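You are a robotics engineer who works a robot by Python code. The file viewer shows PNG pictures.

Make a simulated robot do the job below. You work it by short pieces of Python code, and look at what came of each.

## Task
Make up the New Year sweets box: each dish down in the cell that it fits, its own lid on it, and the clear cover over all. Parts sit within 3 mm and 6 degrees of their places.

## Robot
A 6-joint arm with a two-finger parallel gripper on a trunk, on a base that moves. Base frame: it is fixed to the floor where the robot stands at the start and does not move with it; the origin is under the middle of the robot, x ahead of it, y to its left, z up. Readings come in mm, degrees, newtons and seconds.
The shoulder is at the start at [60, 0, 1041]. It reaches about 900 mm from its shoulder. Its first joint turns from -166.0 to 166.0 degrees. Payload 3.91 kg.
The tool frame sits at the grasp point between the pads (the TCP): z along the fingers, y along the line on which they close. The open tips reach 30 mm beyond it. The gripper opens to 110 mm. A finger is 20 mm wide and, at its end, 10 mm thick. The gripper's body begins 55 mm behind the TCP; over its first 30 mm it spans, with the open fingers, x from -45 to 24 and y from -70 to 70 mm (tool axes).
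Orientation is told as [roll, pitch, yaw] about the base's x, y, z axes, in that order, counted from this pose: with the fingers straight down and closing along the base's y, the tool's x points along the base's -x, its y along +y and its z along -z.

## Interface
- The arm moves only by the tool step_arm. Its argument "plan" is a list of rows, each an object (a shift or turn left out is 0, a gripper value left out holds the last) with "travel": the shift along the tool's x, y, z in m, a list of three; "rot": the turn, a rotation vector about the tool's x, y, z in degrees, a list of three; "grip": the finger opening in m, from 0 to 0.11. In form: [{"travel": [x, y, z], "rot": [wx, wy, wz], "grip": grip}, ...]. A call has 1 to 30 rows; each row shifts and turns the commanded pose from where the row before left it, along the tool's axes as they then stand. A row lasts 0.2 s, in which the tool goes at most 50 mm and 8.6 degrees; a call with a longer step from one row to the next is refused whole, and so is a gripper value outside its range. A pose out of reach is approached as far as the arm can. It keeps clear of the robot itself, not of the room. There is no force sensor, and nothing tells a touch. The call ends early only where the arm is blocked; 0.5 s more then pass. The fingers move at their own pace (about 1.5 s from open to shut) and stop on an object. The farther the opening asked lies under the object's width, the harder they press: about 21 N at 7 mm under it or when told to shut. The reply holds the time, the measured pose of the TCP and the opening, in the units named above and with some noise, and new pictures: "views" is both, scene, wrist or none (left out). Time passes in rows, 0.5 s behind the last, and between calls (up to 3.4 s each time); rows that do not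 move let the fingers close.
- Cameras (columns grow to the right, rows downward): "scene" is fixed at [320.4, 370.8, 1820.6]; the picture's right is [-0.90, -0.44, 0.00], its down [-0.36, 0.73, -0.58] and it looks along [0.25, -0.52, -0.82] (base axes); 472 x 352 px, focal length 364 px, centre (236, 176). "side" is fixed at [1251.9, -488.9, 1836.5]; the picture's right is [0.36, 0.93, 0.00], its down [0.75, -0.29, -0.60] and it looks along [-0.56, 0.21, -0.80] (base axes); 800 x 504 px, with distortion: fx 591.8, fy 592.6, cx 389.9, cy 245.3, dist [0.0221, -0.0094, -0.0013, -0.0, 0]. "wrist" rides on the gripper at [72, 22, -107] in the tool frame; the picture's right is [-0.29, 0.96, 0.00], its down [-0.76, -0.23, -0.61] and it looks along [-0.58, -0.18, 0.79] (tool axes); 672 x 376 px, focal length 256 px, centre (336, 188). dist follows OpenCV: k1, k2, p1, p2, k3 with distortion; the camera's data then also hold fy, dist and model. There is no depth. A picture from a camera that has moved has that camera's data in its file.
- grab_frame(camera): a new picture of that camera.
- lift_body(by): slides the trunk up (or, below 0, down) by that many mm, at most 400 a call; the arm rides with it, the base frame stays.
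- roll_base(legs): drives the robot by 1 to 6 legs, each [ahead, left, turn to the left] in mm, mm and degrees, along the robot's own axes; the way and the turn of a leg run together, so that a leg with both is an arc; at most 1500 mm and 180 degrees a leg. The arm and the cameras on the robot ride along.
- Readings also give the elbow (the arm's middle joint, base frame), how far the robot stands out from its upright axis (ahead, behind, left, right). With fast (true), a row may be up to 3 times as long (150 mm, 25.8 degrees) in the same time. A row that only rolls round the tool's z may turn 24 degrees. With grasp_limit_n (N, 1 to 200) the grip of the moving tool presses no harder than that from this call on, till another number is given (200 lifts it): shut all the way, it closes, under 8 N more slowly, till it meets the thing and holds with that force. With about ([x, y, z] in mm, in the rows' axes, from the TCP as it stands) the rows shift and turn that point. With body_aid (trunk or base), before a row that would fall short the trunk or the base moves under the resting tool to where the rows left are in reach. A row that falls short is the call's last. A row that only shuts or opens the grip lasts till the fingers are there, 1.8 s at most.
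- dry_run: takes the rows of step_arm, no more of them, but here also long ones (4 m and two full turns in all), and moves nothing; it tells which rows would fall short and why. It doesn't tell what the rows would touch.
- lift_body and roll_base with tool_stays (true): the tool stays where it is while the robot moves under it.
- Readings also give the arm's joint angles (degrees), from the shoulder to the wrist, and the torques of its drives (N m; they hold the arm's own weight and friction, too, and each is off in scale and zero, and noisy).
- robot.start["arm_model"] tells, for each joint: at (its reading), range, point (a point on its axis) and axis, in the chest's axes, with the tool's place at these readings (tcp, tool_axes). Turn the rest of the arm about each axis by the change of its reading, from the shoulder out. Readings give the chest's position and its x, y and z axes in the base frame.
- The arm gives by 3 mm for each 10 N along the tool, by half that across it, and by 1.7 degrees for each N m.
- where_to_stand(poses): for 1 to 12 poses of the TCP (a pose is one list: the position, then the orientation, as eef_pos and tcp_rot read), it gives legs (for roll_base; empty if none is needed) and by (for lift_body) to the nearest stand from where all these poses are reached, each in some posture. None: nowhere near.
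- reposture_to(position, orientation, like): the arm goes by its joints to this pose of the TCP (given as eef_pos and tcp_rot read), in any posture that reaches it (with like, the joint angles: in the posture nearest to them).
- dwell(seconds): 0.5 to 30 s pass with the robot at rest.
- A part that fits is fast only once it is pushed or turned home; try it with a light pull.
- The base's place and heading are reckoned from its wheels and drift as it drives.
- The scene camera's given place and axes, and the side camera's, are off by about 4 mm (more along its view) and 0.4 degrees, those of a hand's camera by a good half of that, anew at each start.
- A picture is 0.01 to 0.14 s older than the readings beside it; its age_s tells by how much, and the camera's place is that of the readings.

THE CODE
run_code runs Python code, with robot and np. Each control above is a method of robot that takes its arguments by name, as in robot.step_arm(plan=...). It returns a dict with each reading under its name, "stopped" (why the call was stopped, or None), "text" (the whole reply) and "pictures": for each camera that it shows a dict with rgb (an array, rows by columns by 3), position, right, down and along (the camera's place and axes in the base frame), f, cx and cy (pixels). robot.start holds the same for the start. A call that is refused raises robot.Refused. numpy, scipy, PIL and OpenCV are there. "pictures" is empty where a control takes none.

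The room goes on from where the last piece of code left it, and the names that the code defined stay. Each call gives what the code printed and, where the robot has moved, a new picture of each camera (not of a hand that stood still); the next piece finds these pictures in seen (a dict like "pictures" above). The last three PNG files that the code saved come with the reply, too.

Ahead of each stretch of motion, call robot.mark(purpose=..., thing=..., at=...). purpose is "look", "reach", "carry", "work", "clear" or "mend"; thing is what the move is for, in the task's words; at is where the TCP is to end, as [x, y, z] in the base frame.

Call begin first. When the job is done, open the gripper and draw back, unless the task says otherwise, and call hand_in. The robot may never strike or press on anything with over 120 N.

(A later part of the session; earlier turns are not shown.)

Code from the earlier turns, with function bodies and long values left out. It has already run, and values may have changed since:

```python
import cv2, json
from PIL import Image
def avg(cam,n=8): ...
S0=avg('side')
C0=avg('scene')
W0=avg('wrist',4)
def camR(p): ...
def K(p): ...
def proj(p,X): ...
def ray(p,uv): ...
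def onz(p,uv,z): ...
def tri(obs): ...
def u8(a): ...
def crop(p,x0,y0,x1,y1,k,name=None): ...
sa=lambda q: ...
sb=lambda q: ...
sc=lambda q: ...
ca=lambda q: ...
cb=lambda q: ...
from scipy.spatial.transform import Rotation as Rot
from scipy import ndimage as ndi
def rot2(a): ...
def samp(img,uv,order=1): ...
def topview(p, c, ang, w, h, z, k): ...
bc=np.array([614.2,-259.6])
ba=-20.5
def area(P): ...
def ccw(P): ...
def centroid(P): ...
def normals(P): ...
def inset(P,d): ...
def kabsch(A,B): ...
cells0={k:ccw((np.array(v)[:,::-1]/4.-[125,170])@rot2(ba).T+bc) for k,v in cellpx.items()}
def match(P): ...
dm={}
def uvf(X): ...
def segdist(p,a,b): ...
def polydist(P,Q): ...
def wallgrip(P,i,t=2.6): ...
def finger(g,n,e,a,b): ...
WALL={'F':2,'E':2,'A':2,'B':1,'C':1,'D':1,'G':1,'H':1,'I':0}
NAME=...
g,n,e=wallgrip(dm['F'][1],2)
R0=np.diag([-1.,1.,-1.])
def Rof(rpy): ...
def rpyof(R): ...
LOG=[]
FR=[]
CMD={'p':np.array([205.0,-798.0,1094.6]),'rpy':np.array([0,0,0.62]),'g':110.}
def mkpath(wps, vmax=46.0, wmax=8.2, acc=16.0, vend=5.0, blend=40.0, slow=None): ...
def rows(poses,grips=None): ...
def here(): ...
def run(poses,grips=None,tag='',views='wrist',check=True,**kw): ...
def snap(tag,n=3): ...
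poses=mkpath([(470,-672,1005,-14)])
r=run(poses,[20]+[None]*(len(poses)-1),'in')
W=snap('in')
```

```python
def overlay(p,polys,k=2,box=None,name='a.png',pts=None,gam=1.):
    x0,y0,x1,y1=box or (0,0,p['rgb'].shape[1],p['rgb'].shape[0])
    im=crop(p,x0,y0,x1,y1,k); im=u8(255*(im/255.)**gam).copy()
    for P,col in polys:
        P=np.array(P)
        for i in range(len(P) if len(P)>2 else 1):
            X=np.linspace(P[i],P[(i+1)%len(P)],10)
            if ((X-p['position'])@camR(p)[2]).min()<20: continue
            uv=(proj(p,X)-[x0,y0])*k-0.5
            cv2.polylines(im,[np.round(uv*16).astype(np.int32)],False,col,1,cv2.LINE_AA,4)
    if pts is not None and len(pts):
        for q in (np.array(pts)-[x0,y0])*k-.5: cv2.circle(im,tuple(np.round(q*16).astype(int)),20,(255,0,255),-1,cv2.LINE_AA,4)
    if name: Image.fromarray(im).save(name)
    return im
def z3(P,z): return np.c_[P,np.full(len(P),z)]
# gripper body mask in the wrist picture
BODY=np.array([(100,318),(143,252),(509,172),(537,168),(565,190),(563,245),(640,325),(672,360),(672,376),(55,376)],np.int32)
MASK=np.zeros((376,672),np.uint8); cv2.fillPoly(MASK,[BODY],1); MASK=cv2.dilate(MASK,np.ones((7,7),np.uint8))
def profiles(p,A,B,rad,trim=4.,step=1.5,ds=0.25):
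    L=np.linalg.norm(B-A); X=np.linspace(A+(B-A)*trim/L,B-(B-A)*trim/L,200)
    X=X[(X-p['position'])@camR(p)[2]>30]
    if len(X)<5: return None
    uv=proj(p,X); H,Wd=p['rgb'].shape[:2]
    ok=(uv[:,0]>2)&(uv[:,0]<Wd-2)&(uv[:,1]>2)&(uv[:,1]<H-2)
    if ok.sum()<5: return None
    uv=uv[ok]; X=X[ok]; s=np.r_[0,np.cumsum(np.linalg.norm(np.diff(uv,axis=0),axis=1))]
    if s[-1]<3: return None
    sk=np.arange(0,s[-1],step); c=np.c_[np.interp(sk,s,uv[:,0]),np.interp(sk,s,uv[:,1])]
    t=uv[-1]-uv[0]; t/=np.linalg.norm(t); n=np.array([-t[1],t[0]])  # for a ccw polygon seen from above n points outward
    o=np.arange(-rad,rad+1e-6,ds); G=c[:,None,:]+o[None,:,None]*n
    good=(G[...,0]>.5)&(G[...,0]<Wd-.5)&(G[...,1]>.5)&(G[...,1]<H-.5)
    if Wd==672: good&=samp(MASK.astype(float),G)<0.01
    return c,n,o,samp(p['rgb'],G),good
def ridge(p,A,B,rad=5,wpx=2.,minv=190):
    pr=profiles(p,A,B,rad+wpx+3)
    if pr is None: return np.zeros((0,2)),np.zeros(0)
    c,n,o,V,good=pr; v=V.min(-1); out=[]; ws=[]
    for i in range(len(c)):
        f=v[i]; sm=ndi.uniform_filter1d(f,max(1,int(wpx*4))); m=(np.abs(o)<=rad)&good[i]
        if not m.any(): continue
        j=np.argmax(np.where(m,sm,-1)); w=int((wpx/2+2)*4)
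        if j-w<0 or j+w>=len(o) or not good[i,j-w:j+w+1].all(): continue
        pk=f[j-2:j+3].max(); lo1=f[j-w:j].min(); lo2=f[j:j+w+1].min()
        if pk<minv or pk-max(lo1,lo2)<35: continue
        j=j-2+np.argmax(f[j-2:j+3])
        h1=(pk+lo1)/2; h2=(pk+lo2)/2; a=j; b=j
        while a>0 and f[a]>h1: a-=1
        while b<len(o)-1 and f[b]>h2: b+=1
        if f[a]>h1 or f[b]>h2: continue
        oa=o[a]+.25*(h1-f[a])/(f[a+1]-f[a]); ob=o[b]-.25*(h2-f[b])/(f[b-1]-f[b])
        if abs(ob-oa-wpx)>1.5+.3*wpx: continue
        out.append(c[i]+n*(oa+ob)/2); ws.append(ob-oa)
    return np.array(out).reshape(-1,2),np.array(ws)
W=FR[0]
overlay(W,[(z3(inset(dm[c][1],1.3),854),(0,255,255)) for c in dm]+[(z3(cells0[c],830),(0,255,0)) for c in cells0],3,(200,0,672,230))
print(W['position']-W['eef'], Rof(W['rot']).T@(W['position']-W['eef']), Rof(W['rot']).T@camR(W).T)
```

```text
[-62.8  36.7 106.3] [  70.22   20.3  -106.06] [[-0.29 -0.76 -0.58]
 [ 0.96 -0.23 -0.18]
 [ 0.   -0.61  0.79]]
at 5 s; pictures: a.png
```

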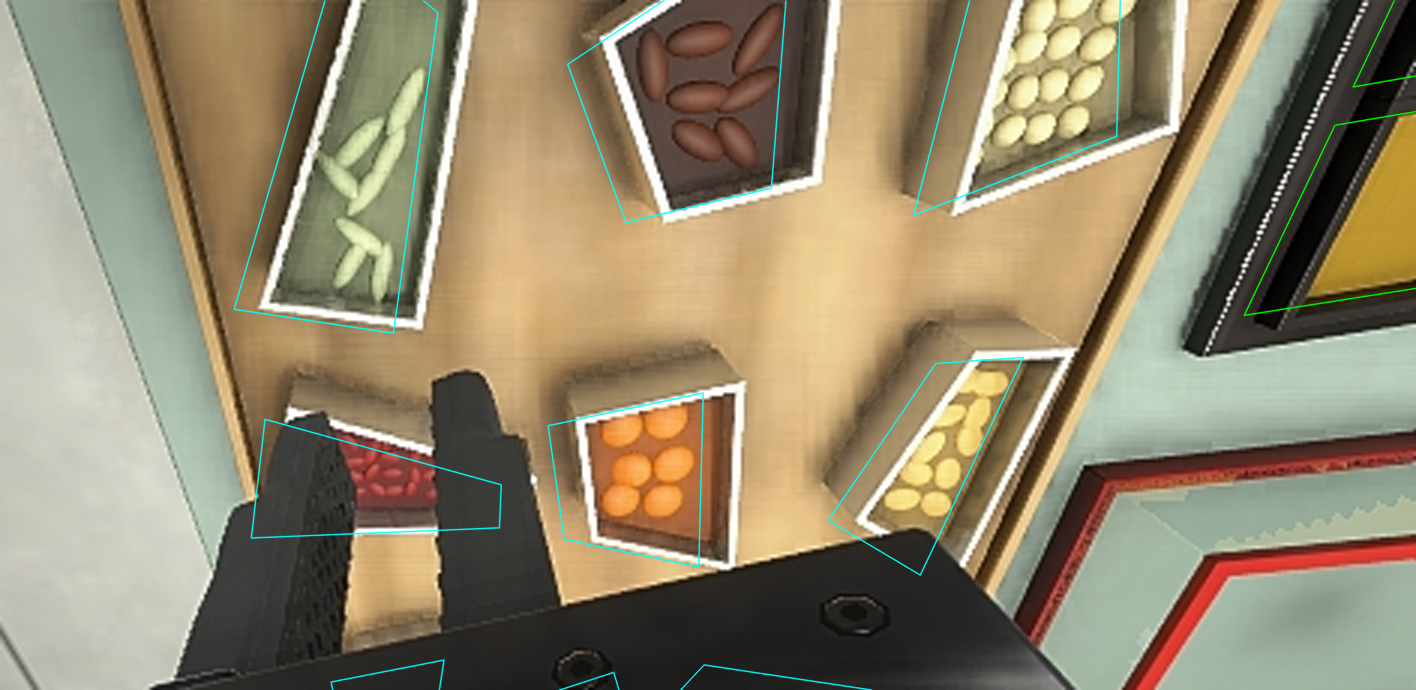

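```python
clk=np.array([(578,418),(742,385),(733,568),(595,540),(262,305),(421,327),(605,40),(668,219),(820,181),(955,211),(1174,129),(975,355),(1073,351),(860,521)])/3.+[200,0]
Xw=onz(W,clk,854)[:,:2]; allc=np.vstack([inset(dm[c][1],1.3) for c in dm])
nn=np.array([allc[np.argmin(np.linalg.norm(allc-(x-[0,12]),axis=1))] for x in Xw]); th,t,e=kabsch(nn,Xw); print(th,t,e,(Xw-nn).mean(0))
PAR={}; PRI={}
def addp(k,v,sig,mean=None):
    v=np.atleast_1d(np.array(v,float)); PAR[k]=v.copy(); PRI[k]=(v.copy() if mean is None else np.atleast_1d(np.array(mean,float))*np.ones(len(v)),np.array(sig,float)*np.ones(len(v)))
def rv(v): return cv2.Rodrigues(np.radians(np.array(v,float)))[0]
def Rz(a): a=np.radians(a); return np.array([[np.cos(a),-np.sin(a),0],[np.sin(a),np.cos(a),0],[0,0,1.]])
# hand-eye nominal
Rs=[Rof([0,0,-14]).T@camR(W).T]
a_=np.arctan2(22,72); print(np.degrees(a_), camR(W0), camR(W))
HE_t=np.array([72.,22.,-107.]); 
al=np.array([-0.5832,-0.1760,0.7930]); al/=np.linalg.norm(al); ri=np.array([al[1],-al[0],0]); ri/=np.linalg.norm(ri); HE_R=np.array([ri,np.cross(al,ri),al]).T
def toolpose_from_cam(p):
    Rt=camR(p).T@HE_R.T; return p['position']-Rt@HE_t,Rt
for p in (W0,W): a,b=toolpose_from_cam(p); print(a,rpyof(b))
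PIV=np.array([600.,-400.,0])
addp('drift1',[*(rot2(th)@PIV[:2]+t-PIV[:2]),th],[15,15,1.5],[0,0,0])
addp('side',np.zeros(6),[4,4,6,.4,.4,.4]); addp('scene',np.zeros(6),[4,4,6,.4,.4,.4]); addp('he',np.zeros(6),[2.2,2.2,3,.25,.25,.25])
addp('zrim',854,10)
def T1(P): return P@rot2(th).T+t
for c in dm: addp('dish'+c,T1(inset(dm[c][1],1.3)).ravel(),10)
S0['cam']='side'; C0['cam']='scene'; S0['id']='S0'; C0['id']='C0'
def regframe(p,stand=1):
    p['cam']='wrist'; p['id']='f%d'%[i for i,q in enumerate(FR) if q is p][0]; p['stand']=stand
    a,b=toolpose_from_cam(p); p['tp']=a; p['tR']=b
    addp(p['id'],np.zeros(6),[.6,.6,.6,.1,.1,.1])
def planar(d):
    R=Rz(d[2]); return R,PIV+np.array([d[0],d[1],0])-R@PIV
def toolpose(p,Q=None):
    Q=Q or PAR; d=Q[p['id']]; a=p['tp']+d[:3]; R=rv(d[3:])@p['tR']
    if p['stand']>1:
        Rd,td=planar(Q['stand%d'%p['stand']]); a=Rd@a+td; R=Rd@R
    return a,R
def campose(p,Q=None):
    Q=Q or PAR
    if p['cam']=='wrist':
        a,R=toolpose(p,Q); h=Q['he']; Rc=R@HE_R
        return a+R@(HE_t+HE_R@h[:3]),Rc@rv(h[3:])
    if 'Rn' not in p: p['Rn']=camR(p).T
    h=Q[p['cam']]; Rc=p['Rn']; Rd,td=planar(Q['drift1'])
    return Rd@(p['position']+Rc@h[:3])+td,Rd@Rc@rv(h[3:])
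def cal(p):
    a,R=campose(p); q=dict(p); q['position']=a; q['right'],q['down'],q['along']=R.T; return q
regframe(W)
GEO={}
def geo(key,Q=None,p=None):
    Q=Q or PAR; return GEO[key[0]](key,Q,p)
GEO['dish']=lambda key,Q,p: z3(Q['dish'+key[1]].reshape(4,2),Q['zrim'][0])
OBS={}
def lineobs(p,pts,sig,minn=5):
    if len(pts)<minn: return None
    xy=cv2.undistortPoints(pts.reshape(-1,1,2).astype(float),K(p),np.array(p.get('dist',np.zeros(5)),float)).reshape(-1,2)*p['f']
    best=None; N=len(xy); rs=np.random.RandomState(0)
    for it in range(40):
        i,j=rs.choice(N,2,replace=False); d=xy[j]-xy[i]; L=np.linalg.norm(d)
        if L<3: continue
        m=np.abs((xy-xy[i])@np.array([-d[1],d[0]])/L)<0.6
        if best is None or m.sum()>best.sum(): best=m
    if best is None: return None
    m=best
    for it in range(3):
        if m.sum()<minn: return None
        c=xy[m].mean(0); V=np.linalg.svd(xy[m]-c)[2]; m=np.abs((xy-c)@V[1])<0.7
    if m.sum()<max(minn,.4*N): return None
    s=(xy[m]-c)@V[0]; sd=s.std()
    E=np.array([c-V[0]*sd*1.3,c+V[0]*sd*1.3])/p['f']
    return dict(E=np.c_[E,np.ones(2)],sig=np.hypot(sig,.5/np.sqrt(m.sum())),pts=pts[m])
def resid(Q,obs):
    cams={}; gs={}; out=[]
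    for (fid,key,i),o in obs.items():
        p=o['p']
        if fid not in cams: cams[fid]=campose(p,Q)
        gk=(key,fid) if key[0] in('held','heldlid','heldcov') else key
        if gk not in gs: gs[gk]=geo(key,Q,p)
        a,R=cams[fid]; G=gs[gk]
        if G.ndim==2: A,B=G[i],G[(i+1)%len(G)]
        else: A,B=G[i]
        A=A-a;B=B-a; m=np.array([A[1]*B[2]-A[2]*B[1],A[2]*B[0]-A[0]*B[2],A[0]*B[1]-A[1]*B[0]])@R
        out.append(o['E']@m*(p['f']/np.hypot(m[0],m[1])/o['sig']))
    return np.concatenate(out) if out else np.zeros(0)
def solve(free=None,obs=None,iters=4,verbose=True):
    obs=OBS if obs is None else obs; free=list(PAR) if free is None else free
    r0=resid(PAR,obs); keys=list(obs); dep={}
    for k in free:   # which observations depend on which parameter
        if k[0]=='f' and k[1:].isdigit(): dep[k]=[j for j,q in enumerate(keys) if q[0]==k]; continue
        Q=dict(PAR); Q[k]=PAR[k]+1e-3*(1+np.random.rand(len(PAR[k]))); d=np.abs(resid(Q,obs)-r0).reshape(-1,2).max(1); dep[k]=list(np.nonzero(d>1e-10)[0])
    free=[k for k in free if len(dep[k])]; off=np.cumsum([0]+[len(PAR[k]) for k in free])
    for it in range(iters):
        r0=resid(PAR,obs); J=np.zeros((len(r0),off[-1]))
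        for k,o_ in zip(free,off):
            sub={keys[j]:obs[keys[j]] for j in dep[k]}; idx=(np.array(dep[k])[:,None]*2+[0,1]).ravel()
            for j in range(len(PAR[k])):
                Q=dict(PAR); Q[k]=PAR[k].copy(); Q[k][j]+=1e-4; J[idx,o_+j]=(resid(Q,sub)-r0[idx])/1e-4
        x=np.concatenate([PAR[k] for k in free]); m=np.concatenate([PRI[k][0] for k in free]); s=np.concatenate([PRI[k][1] for k in free])
        dx=np.zeros(len(x))
        for inner in range(8):
            rr=r0+J@dx; w=np.ones(len(rr)) if (it==0 and inner==0) else 1/(1+(rr/2.)**2)
            H=J.T@(J*w[:,None])+np.diag(1/s**2); dx=-np.linalg.solve(H,J.T@(w*r0)+(x-m)/s**2)
        for k,o_ in zip(free,off): PAR[k]=PAR[k]+dx[o_:o_+len(PAR[k])]
        if np.abs(dx).max()<.02: break
    r0=resid(PAR,obs); sd=np.sqrt(np.diag(np.linalg.inv(H)))
    global SD; SD={k:sd[o_:o_+len(PAR[k])] for k,o_ in zip(free,off)}
    if verbose: print('n',len(r0),'rms',np.sqrt((r0**2).mean()).round(2),'out',(np.abs(r0)>3).sum())
    return r0
def show(*ks):
    for k in ks: print(' ',k,PAR[k],'+-',SD.get(k))
WT=2.6
def measure_rim(p,key,rad=4):
    q=cal(p); G=geo(key,None,p); res=[]
    for i in range(4):
        A,B=G[i],G[(i+1)%4]; n=np.cross(B-A,[0,0,1.]); n/=np.linalg.norm(n); M=(A+B)/2
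        if (M-q['position'])@q['along']<30: continue
        u=proj(q,[M-n*WT/2,M+n*WT/2,M+(B-A)*.01,M]); t_=u[2]-u[3]; t_/=np.linalg.norm(t_); wpx=abs((u[1]-u[0])@[-t_[1],t_[0]])
        pts,ws=ridge(q,A,B,rad,max(wpx,1.3),190 if p['cam']=='wrist' else 150)
        o=lineobs(p,pts,{'wrist':.25,'side':.15,'scene':.25}[p['cam']]); OBS.pop((p['id'],key,i),None)
        if o: o['p']=p; o['w']=np.median(ws)/wpx*WT; OBS[(p['id'],key,i)]=o; res.append((i,len(o['pts']),round(float(o['w']),1)))
    return res
for rad in (3,2):
    for p in (S0,C0,W):
        for c in dm:
            res=measure_rim(p,('dish',c),rad)
            if rad==2 and p is W: print(c,res)
    solve()
show('drift1','side','scene','he','zrim','f0')
def showobs(p,polys,**kw): overlay(cal(p),polys,pts=np.vstack([o['pts'] for k,o in OBS.items() if k[0]==p['id']]+[np.zeros((0,2))]),**kw)
showobs(W,[(geo(('dish',c)),(0,255,255)) for c in dm],k=3,box=(200,0,672,230))
showobs(S0,[(geo(('dish',c)),(0,255,255)) for c in dm],k=6,box=(70,225,290,430),name='b.png')
```

```text
-0.005683896322482834 [ 5.01 11.92] 2.6679441415948317 [ 4.95 11.87]
16.990823291986167 [[ 0.29  0.96  0.  ]
 [ 0.76 -0.23  0.61]
 [ 0.58 -0.18 -0.79]] [[ 0.52  0.86 -0.  ]
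 [ 0.68 -0.41  0.6 ]
 [ 0.52 -0.31 -0.8 ]]
[ 147.29 -397.12 1094.78] [ 0.05  0.   -0.02]
[ 469.3  -673.45 1006.09] [  0.03   0.32 -14.26]
n 164 rms 0.32 out 0
E [(0, 68, 2.9), (2, 67, 2.8), (3, 30, 2.8)]
I [(0, 8, 2.9), (1, 36, 3.0), (2, 28, 2.9), (3, 36, 2.7)]
B [(0, 44, 3.0), (1, 24, 2.7), (3, 44, 3.2)]
D [(1, 18, 3.0), (3, 23, 3.0)]
F [(0, 23, 3.3), (1, 15, 3.1), (2, 33, 3.3), (3, 32, 3.2)]
A [(0, 40, 3.4), (2, 31, 3.4), (3, 16, 3.3)]
C []
H []
G []
n 166 rms 0.21 out 0
  drift1 [ 3.66 10.98 -0.09] +- [4.4  5.14 0.34]
  side [ 0.6   0.68 -0.36  0.15 -0.05 -0.14] +- [3.56 3.45 4.82 0.16 0.19 0.21]
  scene [ 0.31  0.62 -0.57  0.24  0.1   0.24] +- [3.63 3.51 5.03 0.14 0.18 0.21]
  he [ 1.29  0.74  1.15 -0.05 -0.04 -0.06] +- [1.5  1.78 2.18 0.17 0.18 0.2 ]
  zrim [857.66] +- [2.91]
  f0 [ 0.11  0.05 -0.   -0.02  0.    0.  ] +- [0.59 0.59 0.6  0.1  0.1  0.1 ]
at 5 s; pictures: a.png, b.png
```

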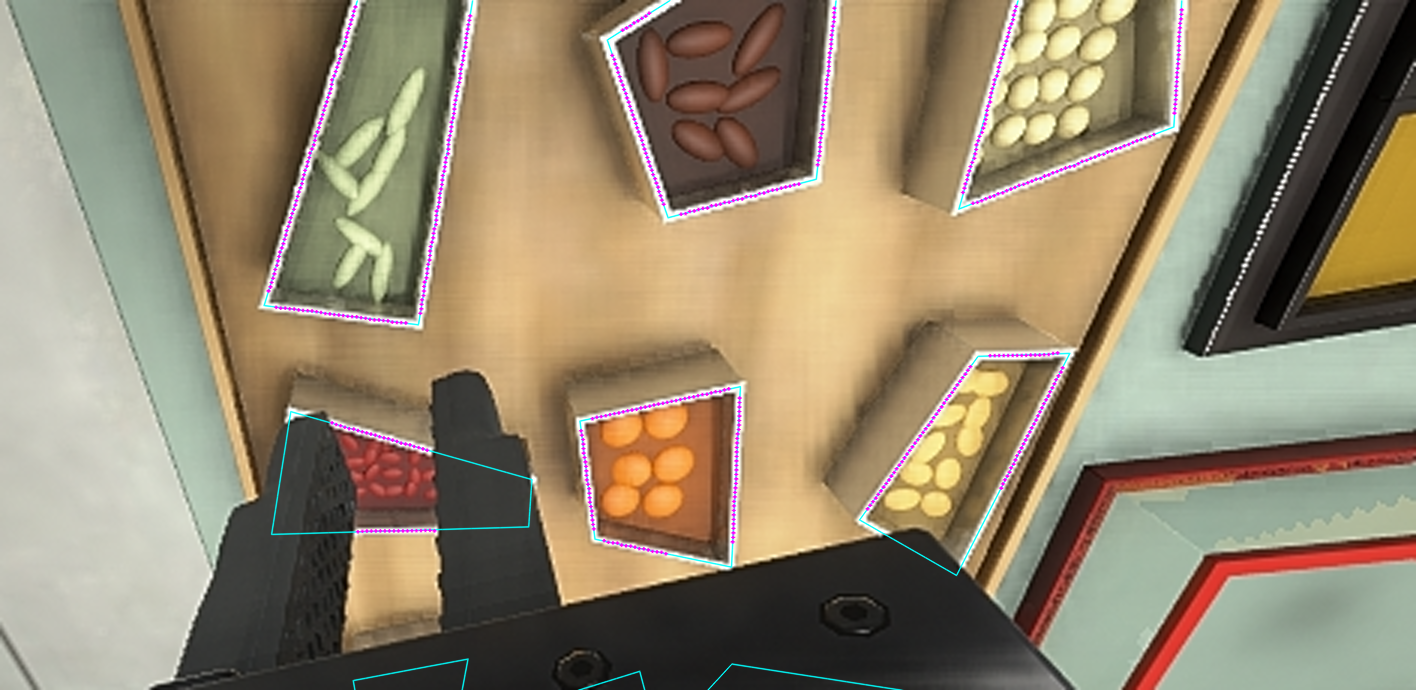

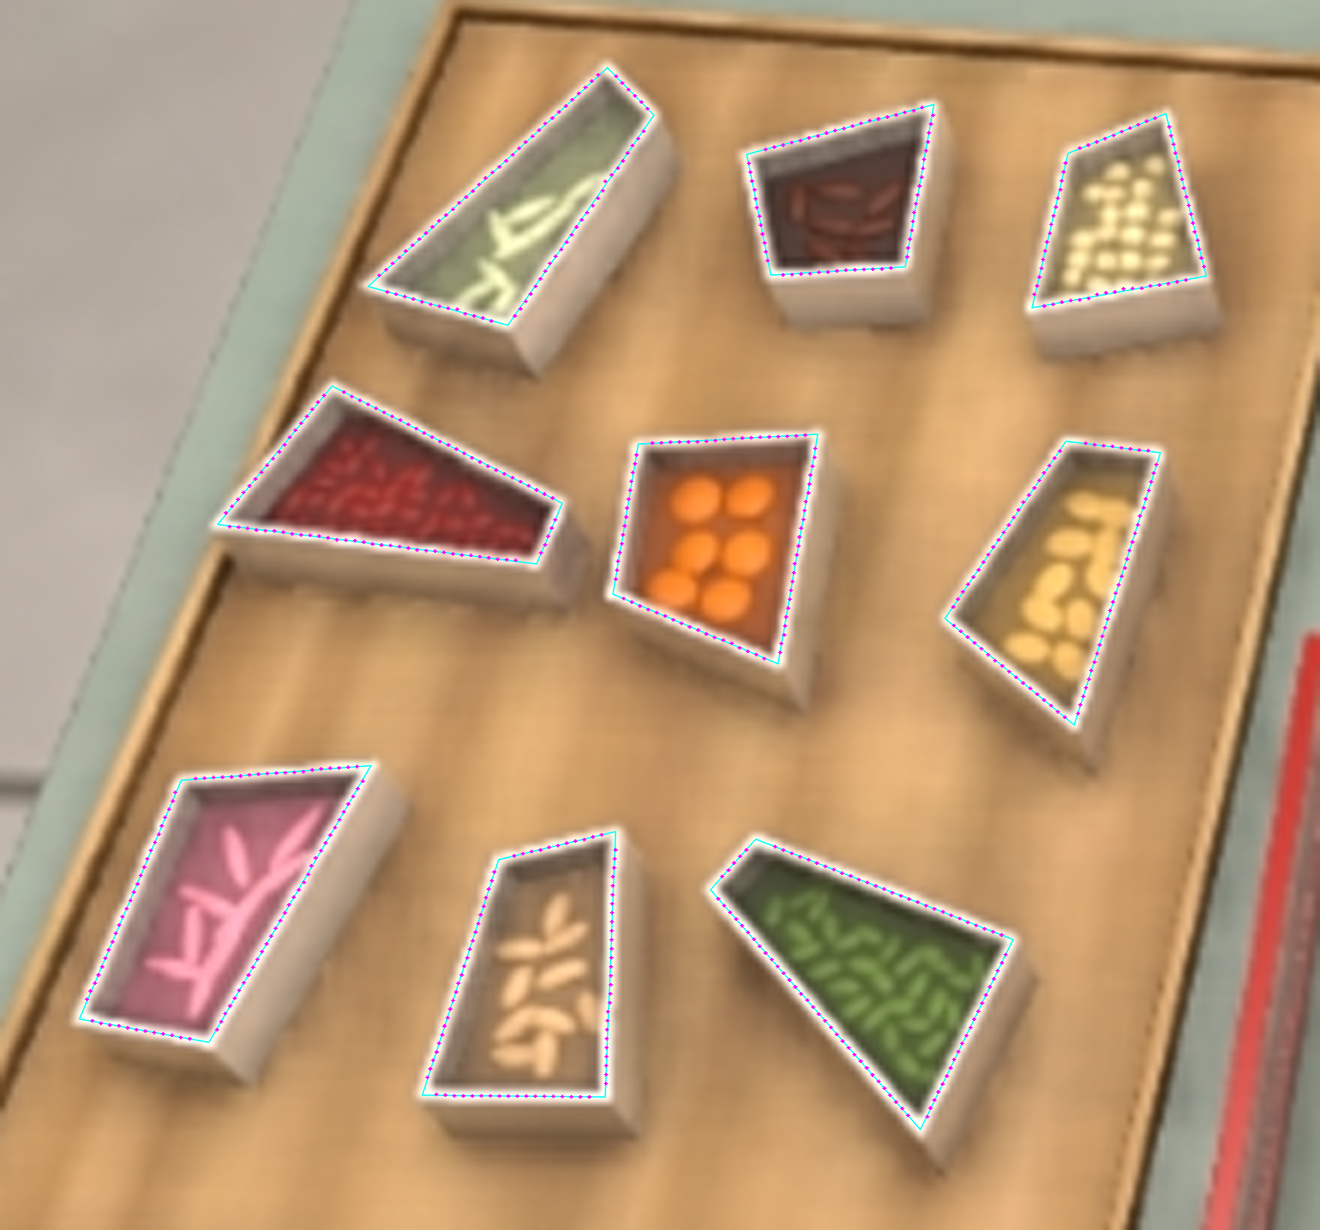

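```python
def zunder(q,xy,uv):
    zs=np.linspace(780,900,1201); d=np.linalg.norm(proj(q,np.c_[np.tile(xy,(len(zs),1)),zs])-uv,axis=1); return round(zs[d.argmin()],1),round(d.min(),2)
def dishP(c): return PAR['dish'+c].reshape(4,2)
def nearest(q,P,z,uv): return P[np.argmin(np.linalg.norm(proj(q,z3(P,z))-uv,axis=1))]
q=cal(W); w3=lambda a:np.array(a)/3.+[200,0]; zr=PAR['zrim'][0]
for c,top,bot in [('B',(955,211),(905,192)),('A',(860,521),(824,485)),('F',(742,385),(712,344)),('A',(1073,351),(1015,318))]:
    print('bottom',c,zunder(q,nearest(q,inset(dishP(c),-1.4),zr,w3(top)),w3(bot)))
for c,top,bot in [('B',(1168,123),(1128,112)),('F',(728,560),(712,540)),('I',(812,176),(792,165))]:
    print('fill',c,zunder(q,nearest(q,inset(dishP(c),1.4),zr,w3(top)),w3(bot)))
qs=cal(S0); s6=lambda a:np.array(a)/6.+[70,225]
for c,top,bot in [('H',(607,1098),(636,1136)),('G',(920,1130),(940,1172)),('F',(779,663),(803,708)),('C',(210,1042),(246,1083))]:
    print('bottom',c,zunder(qs,nearest(qs,inset(dishP(c),-1.4),zr,s6(top)),s6(bot)))
print('sweet',tri([(q,w3((620,500))),(qs,s6((673,590)))]),tri([(q,w3((672,465))),(qs,s6((746,552)))]))
im=crop(W,570,0,672,130,10); Image.fromarray(u8(255*(im/255.)**.5)).save('a.png')
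im=crop(W,240,110,420,240,8); Image.fromarray(u8(255*(im/255.)**.6)).save('b.png')
```

```text
bottom B (np.float64(828.2), np.float64(1.02))
bottom A (np.float64(829.4), np.float64(0.27))
bottom F (np.float64(821.3), np.float64(0.24))
bottom A (np.float64(824.8), np.float64(0.7))
fill B (np.float64(841.5), np.float64(1.5))
fill F (np.float64(839.6), np.float64(1.0))
fill I (np.float64(842.2), np.float64(0.23))
bottom H (np.float64(831.6), np.float64(0.1))
bottom G (np.float64(832.1), np.float64(0.2))
bottom F (np.float64(832.4), np.float64(0.15))
bottom C (np.float64(831.1), np.float64(0.03))
sweet (array([ 598.51, -647.48,  844.71]), [array([ 0.11, -0.07]), array([-0.08,  0.03])]) (array([ 593.29, -623.54,  845.16]), [array([ 0.09, -0.06]), array([-0.06,  0.02])])
at 5 s; pictures: a.png, b.png
```

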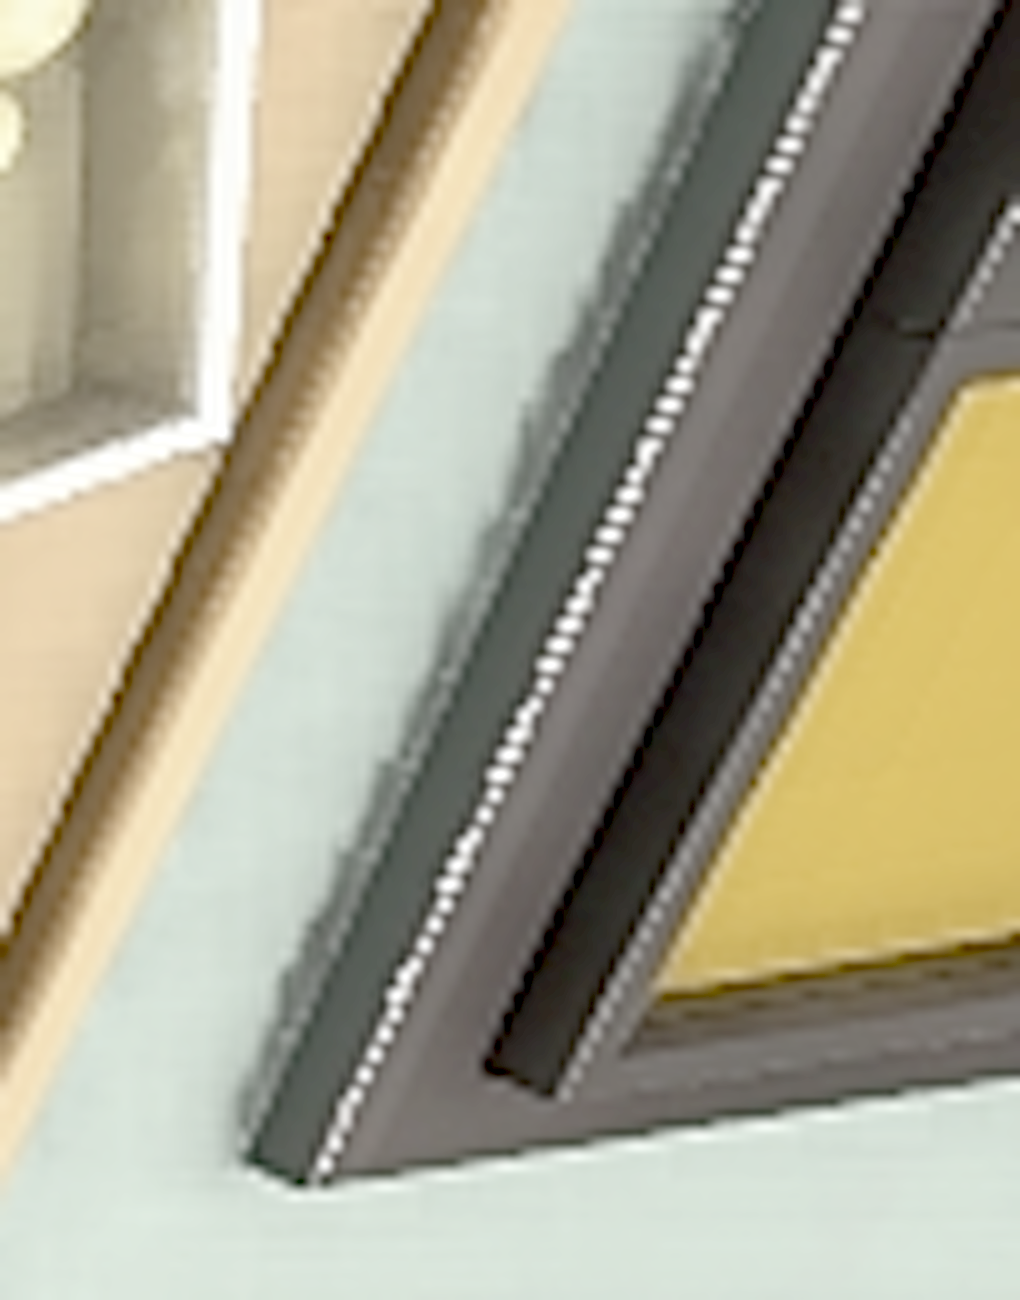

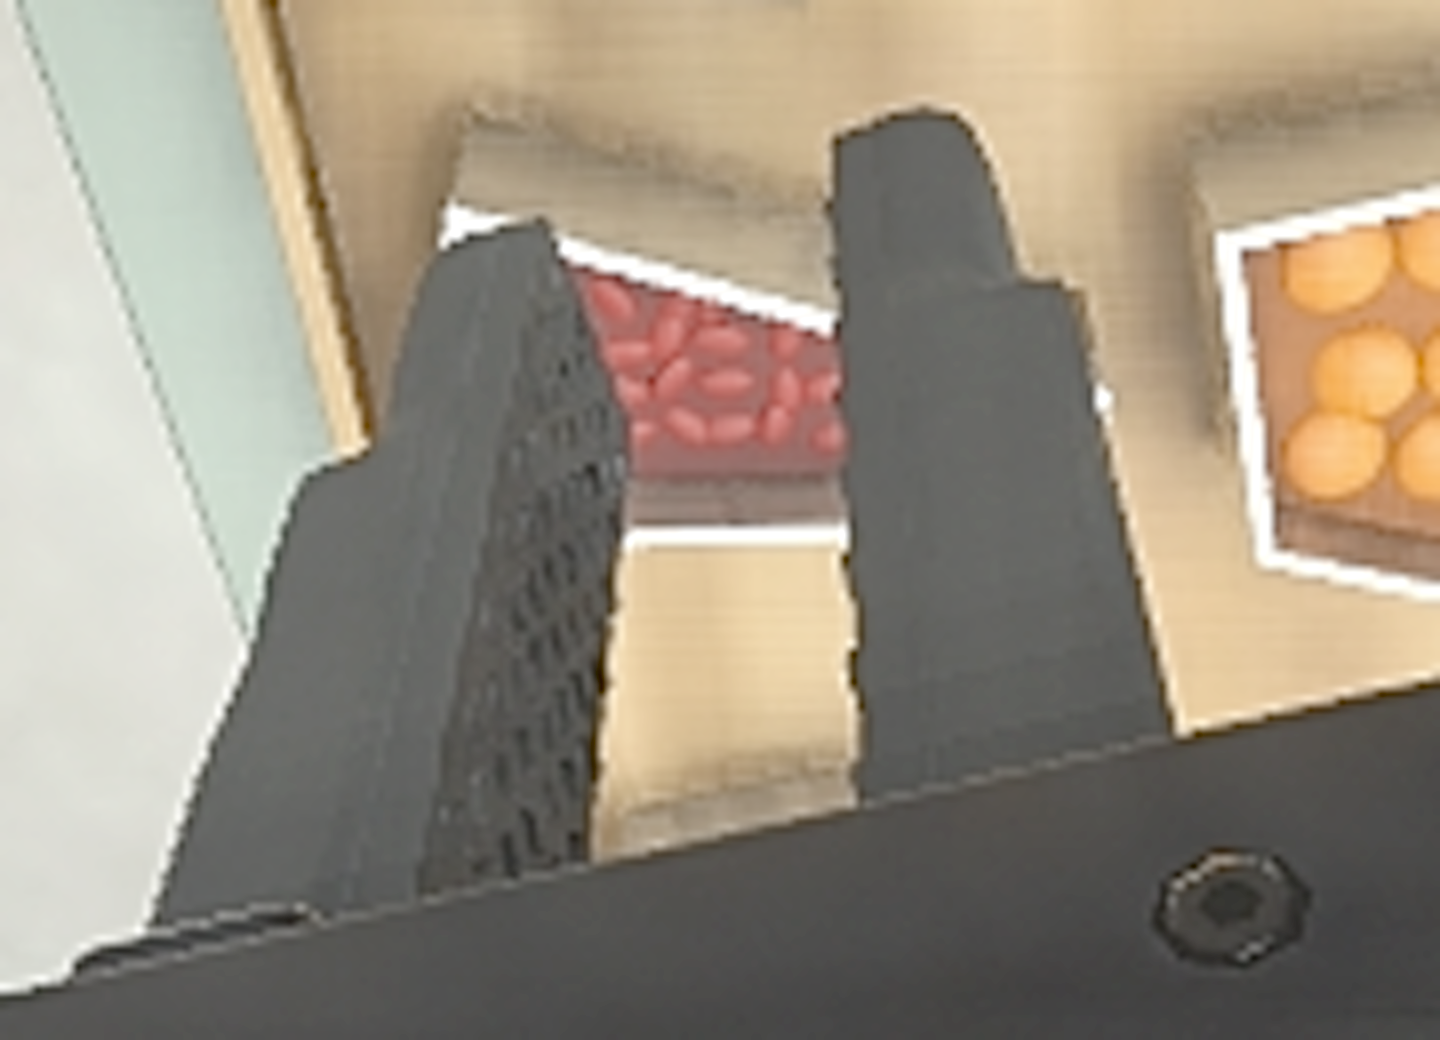

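```python
def toolcam():
    h=PAR['he']; R=HE_R@rv(h[3:]); return dict(position=HE_t+HE_R@h[:3],right=R[:,0],down=R[:,1],along=R[:,2],f=W['f'],cx=336.,cy=188.)
tc=toolcam(); print(tc['position'])
a=crop(W0,215,145,265,195,14); b=crop(W0,410,90,460,140,14); Image.fromarray(u8(255*(np.hstack([a,b])/255.)**.6)).save('a.png')
for uv,y in [((344.4,127.3),10),((308.1,137.1),-10)]:
    d=ray(tc,uv)[0]; print(tc['position']+d*(30-tc['position'][2])/d[2])
# box model: frame (x,y,yaw), half sizes, divider lines, heights
def boxT(Q): b=Q['box']; return rot2(b[2]),b[:2]
c0=T1(bc[None])[0]
loc={c:(cells0[c]-bc)@rot2(ba) for c in cells0}
for c in loc: print(c,loc[c].round(1).tolist())
```

```text
[  70.39   22.86 -106.54]
[10.27  9.57 30.  ]
[ 10.49 -12.4   30.  ]
A [[-54.3, -136.7], [-34.5, -63.2], [-91.8, -31.7], [-91.7, -136.8]]
B [[-32.0, -53.2], [-14.2, 9.2], [-91.8, 22.5], [-91.8, -18.0]]
C [[-11.3, 20.0], [0.8, 62.0], [-91.8, 95.5], [-91.7, 33.7]]
D [[3.7, 73.8], [20.5, 133.8], [-91.8, 134.5], [-91.7, 107.5]]
E [[16.3, -136.7], [18.0, -40.5], [-12.5, -25.5], [-43.0, -136.8]]
F [[90.0, -136.7], [90.5, -78.0], [28.8, -46.2], [27.0, -136.7]]
G [[90.5, -63.7], [90.5, 2.5], [-3.2, 8.0], [-9.5, -13.8]]
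H [[90.5, 13.7], [90.5, 52.0], [15.0, 76.2], [0.0, 20.0]]
I [[90.5, 64.2], [90.5, 133.2], [31.3, 133.8], [18.0, 87.0]]
at 5 s; pictures: a.png
```

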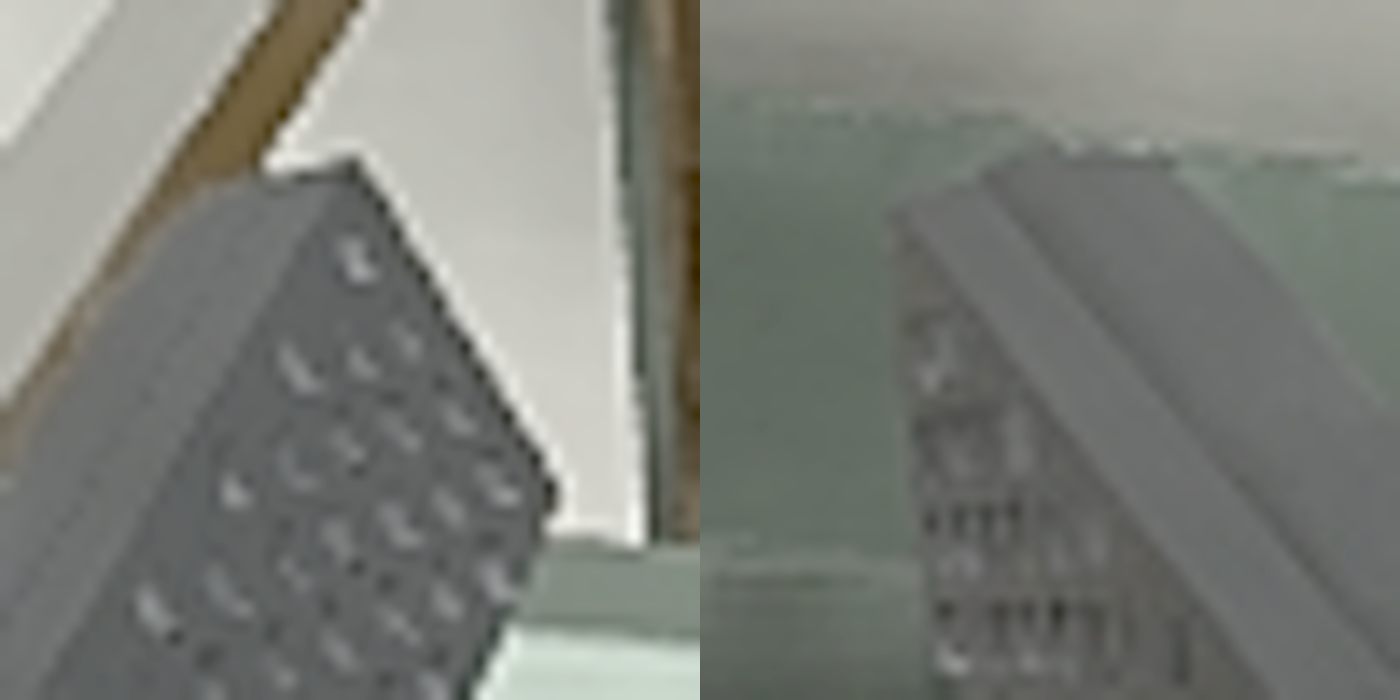

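```python
def resid(Q,obs):
    cams={}; gs={}; out=[]
    for (fid,key,i),o in obs.items():
        if 'fn' in o: out.append(o['fn'](Q)); continue
        p=o['p']
        if fid not in cams: cams[fid]=campose(p,Q)
        gk=(key,fid) if key[0].startswith('held') else key
        if gk not in gs: gs[gk]=geo(key,Q,p)
        a,R=cams[fid]; G=gs[gk]
        if 'uv' in o:
            Y=(G[i]-a)@R; out.append((Y[:2]/Y[2]-o['xy'])*p['f']/o['sig']); continue
        j=o.get('j',i)
        if G.ndim==2: A,B=G[j],G[(j+1)%len(G)]
        else: A,B=G[j]
        A=A-a;B=B-a; m=np.array([A[1]*B[2]-A[2]*B[1],A[2]*B[0]-A[0]*B[2],A[0]*B[1]-A[1]*B[0]])@R
        d=o['E']@m*(p['f']/np.hypot(m[0],m[1]))
        if 'bias' in o: d=d+Q[o['bias']][0]
        out.append(d/o['sig'])
    return np.concatenate(out) if out else np.zeros(0)
addp('pad',[1.,10.,30.],[1.,.5,.5])
def tipfn(uv,gap,sx,sy):
    def fn(Q):
        h=Q['he']; R=HE_R@rv(h[3:]); t_=HE_t+HE_R@h[:3]; pd=Q['pad']
        Y=(np.array([sx*pd[1],sy*(gap/2+pd[0]),pd[2]])-t_)@R
        return (Y[:2]/Y[2]*255.5+[336,188]-np.array(uv))/0.7
    return fn
for i,a in enumerate([((240.1,156.1),110,1,-1),((254.9,180.5),110,-1,-1),((423.4,104.8),110,1,1),((344.4,127.3),20,1,1),((308.1,137.1),20,1,-1)]):
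    OBS[('tip',('tip',),i)]={'fn':tipfn(*a)}
# cell edges -> divider lines
EDG={'A':['M','a','u-','v-'],'B':['M','b','u-','a'],'C':['M','c','u-','b'],'D':['M','v+','u-','c'],'E':['e','d','M','v-'],'F':['u+','d','e','v-'],'G':['u+','g','M','d'],'H':['u+','h','M','g'],'I':['u+','v+','M','h']}
LN=['M','a','b','c','d','e','g','h']; init=[]; SG={}
for l in LN:
    segs=[(c,EDG[c].index(l)) for c in EDG if l in EDG[c]]; n0=normals(loc[segs[0][0]])[segs[0][1]]; pts=[]
    for c,i in segs:
        n=normals(loc[c])[i]; SG[c,i]=np.sign(n@n0); pts+=[loc[c][i]+n*5.5,loc[c][(i+1)%4]+n*5.5]
    pts=np.array(pts); m=pts.mean(0); n=np.linalg.svd(pts-m)[2][1]; n*=np.sign(n@n0); init+=[np.degrees(np.arctan2(n[1],n[0])),n@m]
addp('lines',init,[5,5]*8); addp('box',[*c0,ba],[10,10,3]); addp('boxdim',[91.,135.5,5.5],[3,3,2]); addp('boxz',[825.,834.],6)
for cam in ('side','scene','wrist'): addp('gb'+cam,0.,0.3)
_cc={}
def cellloc(c,Q=None):
    Q=Q or PAR; hu,hv,w=Q['boxdim']; N=[];D=[]
    for i,l in enumerate(EDG[c]):
        if l in LN:
            a,d=Q['lines'][2*LN.index(l):2*LN.index(l)+2]; a=np.radians(a); s_=SG[c,i]; N.append([s_*np.cos(a),s_*np.sin(a)]); D.append(s_*d-w)
        else:
            N.append({'u+':[1,0],'u-':[-1,0],'v+':[0,1],'v-':[0,-1]}[l]); D.append(hu if l[0]=='u' else hv)
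    N=np.array(N,float);D=np.array(D); N0=np.roll(N,1,0); D0=np.roll(D,1); det=N0[:,0]*N[:,1]-N0[:,1]*N[:,0]
    return np.c_[(D0*N[:,1]-D*N0[:,1])/det,(N0[:,0]*D-N[:,0]*D0)/det]
def cellP(c,Q=None):
    Q=Q or PAR; R,t_=boxT(Q); return cellloc(c,Q)@R.T+t_
GEO['cell']=lambda key,Q,p: z3(cellP(key[1],Q),Q['boxz'][key[2]])
def step_edge(q,A,B,feat,rad,mincon,trim=4.,inside=None,side=3.):
    # feat(V) is high inside the polygon and low outside
    pr=profiles(q,A,B,rad+side+.5,trim)
    if pr is None: return np.zeros((0,2))
    c,n,o,V,good=pr; F=feat(V); out=[]; w=int(side*4)
    for i in range(len(c)):
        f=F[i]; g=-ndi.gaussian_filter1d(f,2.5,order=1); m=(np.abs(o)<=rad)&good[i]
        if not m.any(): continue
        j=np.argmax(np.where(m,g,-1e9))
        if j-w<0 or j+w>=len(o) or not good[i,j-w:j+w+1].all() or g[j]<g[j-1] or g[j]<g[j+1]: continue
        hi=f[j-w:j-4].mean(); lo=f[j+5:j+w+1].mean()
        if hi-lo<mincon: continue
        if inside is not None and not inside(V[i,j-w:j-4].mean(0),V[i,j+5:j+w+1].mean(0)): continue
        dj=.5*(g[j-1]-g[j+1])/(g[j-1]-2*g[j]+g[j+1]-1e-9)
        out.append(c[i]+n*(o[j]+.25*dj))
    return np.array(out).reshape(-1,2)
def isgold(a,b): return a[0]>110 and a[0]-a[2]>60 and a[1]>.6*a[0] and b.max()<.75*a[0]
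def measure_cell(p,c,rad=3,occ=None):
    q=cal(p); P=cellP(c); n=normals(P); res=[]
    for i in range(4):
        for lv in (0,1): OBS.pop((p['id'],('cell',c,lv),i),None)
        lv=0 if n[i]@(q['position'][:2]-P[i])<0 else 1
        G=geo(('cell',c,lv)); pts=step_edge(q,G[i],G[(i+1)%4],lambda V:V[...,0]*.6+V[...,1]*.4,rad,45,trim=7,inside=isgold,side=2.5)
        if occ is not None and len(pts): pts=pts[occ[pts[:,1].astype(int),pts[:,0].astype(int)]==0]
        o=lineobs(p,pts,{'wrist':.35,'side':.15,'scene':.25}[p['cam']],5 if p['cam']!='wrist' else 8)
        if o: o['p']=p; o['bias']='gb'+p['cam']; OBS[(p['id'],('cell',c,lv),i)]=o; res.append((i,lv,len(o['pts'])))
    return res
for rad in (3,2,1.5):
    for p in (S0,C0)+((W,) if rad<3 else ()):
        for c in EDG: measure_cell(p,c,rad if p is not W else 2*rad)
    r0=solve()
show('drift1','side','scene','he','pad','zrim','box','boxdim','boxz','gbside','gbscene','gbwrist')
cp=[(geo(('cell',c,1)),(0,255,255)) for c in EDG]+[(geo(('cell',c,0)),(255,0,0)) for c in EDG]
showobs(S0,cp,k=8,box=(295,225,470,330),gam=.6); showobs(W,cp,k=8,box=(570,0,672,130),name='b.png',gam=.6)
for c in EDG:
    best=min((kabsch(dishP(c),inset(cellP(c),d))[2],d) for d in np.arange(0,7,.05)); print(c,np.round(best,2),round(kabsch(dishP(c),inset(cellP(c),best[1]))[0],2))
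```

```text
n 312 rms 0.25 out 0
n 316 rms 0.26 out 0
n 312 rms 0.26 out 0
  drift1 [ 2.96  9.43 -0.07] +- [3.98 4.37 0.29]
  side [ 0.31  0.73 -1.81  0.2   0.1  -0.21] +- [3.52 3.3  4.24 0.14 0.16 0.18]
  scene [ 0.47  0.94 -1.21  0.22  0.02  0.24] +- [3.59 3.17 4.39 0.11 0.16 0.2 ]
  he [ 3.21  0.98  0.15 -0.09 -0.11 -0.14] +- [0.48 0.58 1.09 0.16 0.16 0.15]
  pad [ 0.98  9.79 30.09] +- [0.31 0.25 0.49]
  zrim [858.5] +- [1.55]
  box [ 617.78 -249.13  -20.53] +- [1.78 1.65 0.22]
  boxdim [ 89.41 134.77   6.21] +- [0.48 0.58 0.34]
  boxz [829.23 836.26] +- [1.69 1.66]
  gbside [-0.09] +- [0.16]
  gbscene [-0.25] +- [0.1]
  gbwrist [0.21] +- [0.27]
A [0.08 2.2 ] 98.64
B [0.1 2.2] -27.76
C [0.08 2.25] -4.42
D [0.09 2.25] 98.2
E [0.14 2.3 ] -72.11
F [0.22 2.3 ] 86.69
G [0.19 2.25] -72.46
H [0.15 2.2 ] 165.61
I [0.1  2.35] 160.82
at 5 s; pictures: a.png, b.png
```

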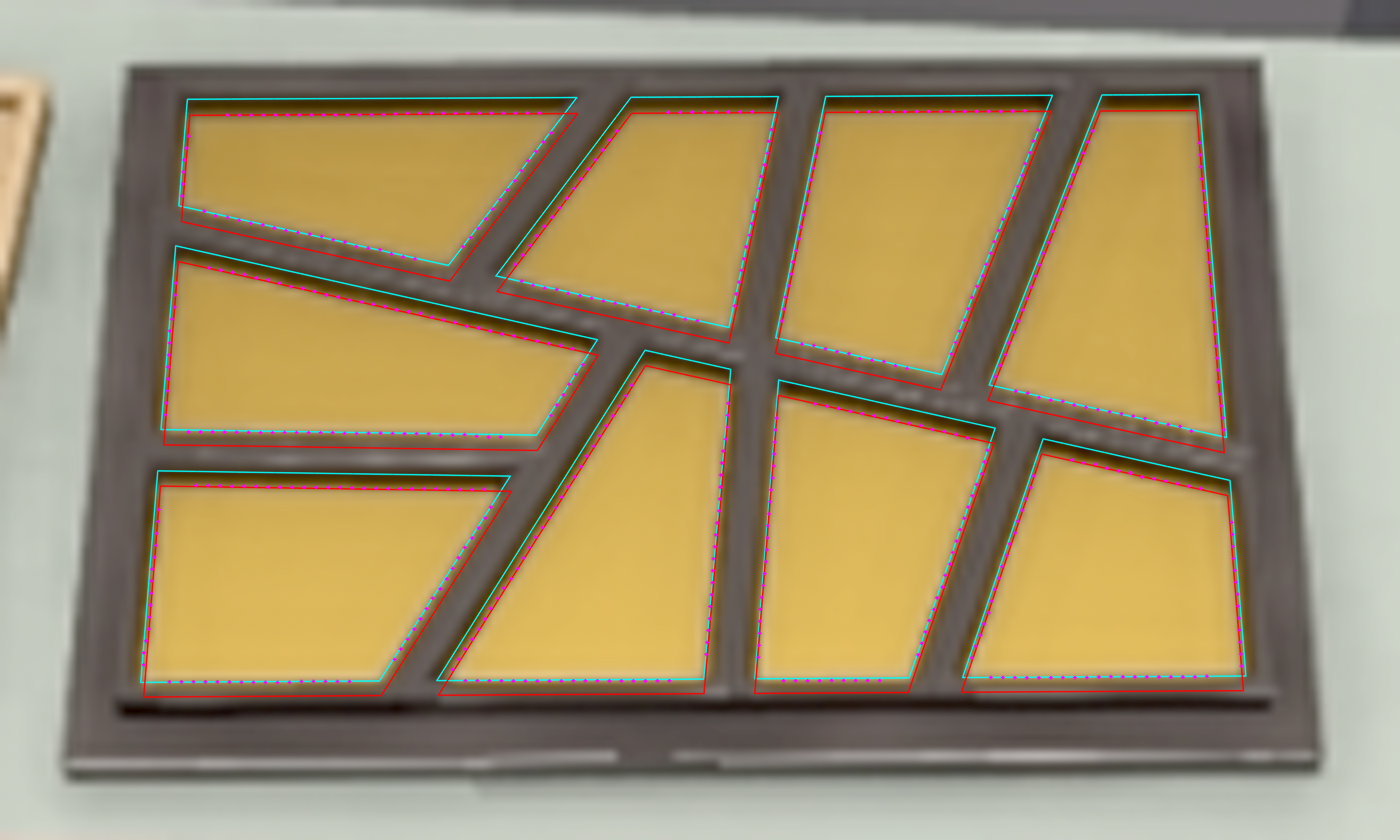

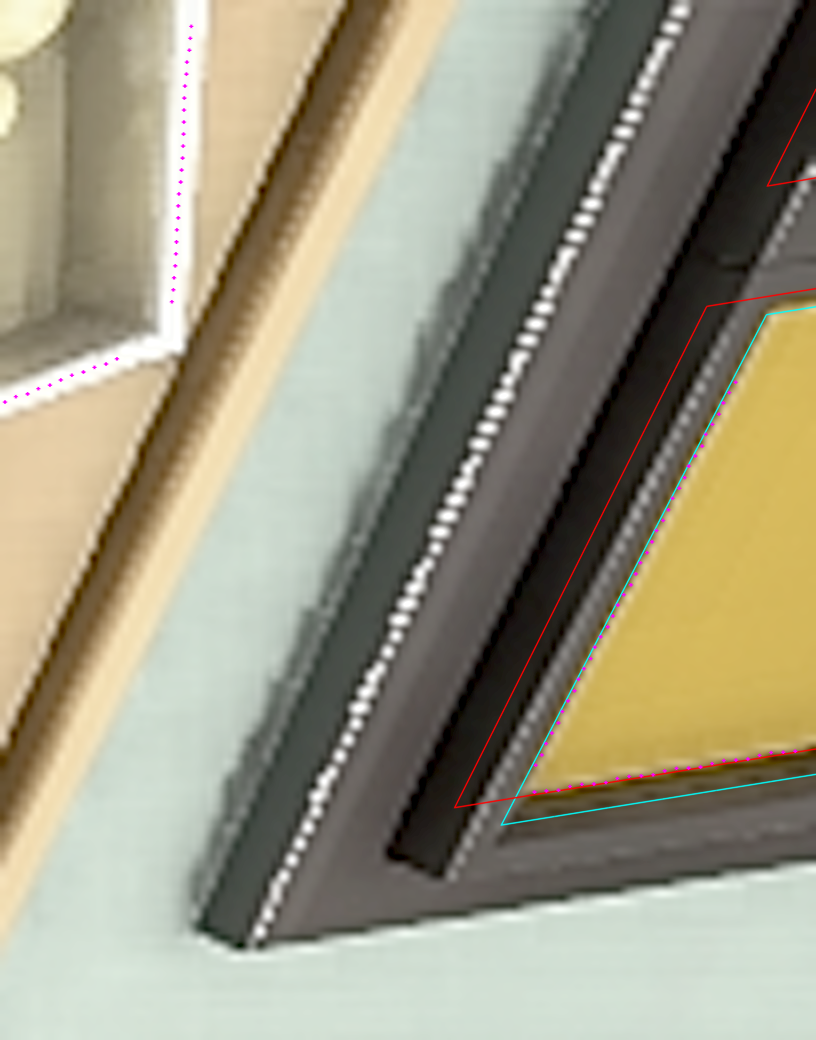

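```python
YAW0={'F':-19,'E':-54,'A':-29,'B':-3,'C':-36,'D':-118,'G':48,'H':-24,'I':-90}
def grasp(c):
    g,n,e=wallgrip(dishP(c),WALL[c],0); a=np.degrees(np.arctan2(n[1],n[0]))-90
    a+=180*np.round((YAW0[c]-a)/180); return g,a
g,a=grasp('F'); zr=PAR['zrim'][0]; print(g,a)
poses=mkpath([(*g,zr+75,a),(*g,zr+48,a)],blend=50)
r=run(poses,[16]+[None]*(len(poses)-1),'hoverF')
W=snap('hoverF'); regframe(W)
def measure_all_dishes(p,cs,rads=(6,3)):
    for rad in rads:
        out={c:measure_rim(p,('dish',c),rad) for c in cs}
        solve()
    print({c:v for c,v in out.items() if v})
measure_all_dishes(W,dm)
show('he','zrim','box',W['id']); print(W['tp']-CMD['p'],rpyof(W['tR'])-CMD['rpy']); print(grasp('F'))
showobs(W,[(geo(('dish',c)),(0,255,255)) for c in dm],k=3,box=(100,0,672,260)); crop(W,200,0,450,220,6,'b.png');
```

```text
[ 600.27 -602.86] -18.843114530295907
hoverF rows 7 t 7.2 stopped None pos [600.4, -601.2, 907.1] d [0.13 1.66 0.6 ] drot [0.   0.1  0.24] gap 16.0 j [23.0, 48.0, 0.0, 72.0, 0.0, 60.1, -3.9] trunk 1040.9
n 332 rms 0.26 out 0
n 332 rms 0.26 out 0
{'E': [(0, 29, 2.5), (3, 56, 2.6)], 'D': [(0, 46, 3.0), (1, 82, 2.8), (2, 13, 2.8), (3, 98, 2.9)], 'A': [(0, 72, 2.8), (1, 31, 3.0), (2, 90, 2.8), (3, 31, 2.9)]}
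  he [ 2.98  0.97  0.31 -0.08 -0.03 -0.18] +- [0.4  0.53 1.08 0.13 0.13 0.14]
  zrim [858.62] +- [1.26]
  box [ 616.82 -248.75  -20.45] +- [1.44 1.22 0.19]
  f1 [ 0.36 -0.32 -0.02 -0.01 -0.02  0.02] +- [0.47 0.48 0.49 0.09 0.09 0.08]
[ 0.72 -0.11 -0.16] [0.08 0.18 0.15]
(array([ 599.76, -602.34]), np.float64(-18.748199071356154))
at 7 s; pictures: scene, wrist, side, a.png, b.png
```

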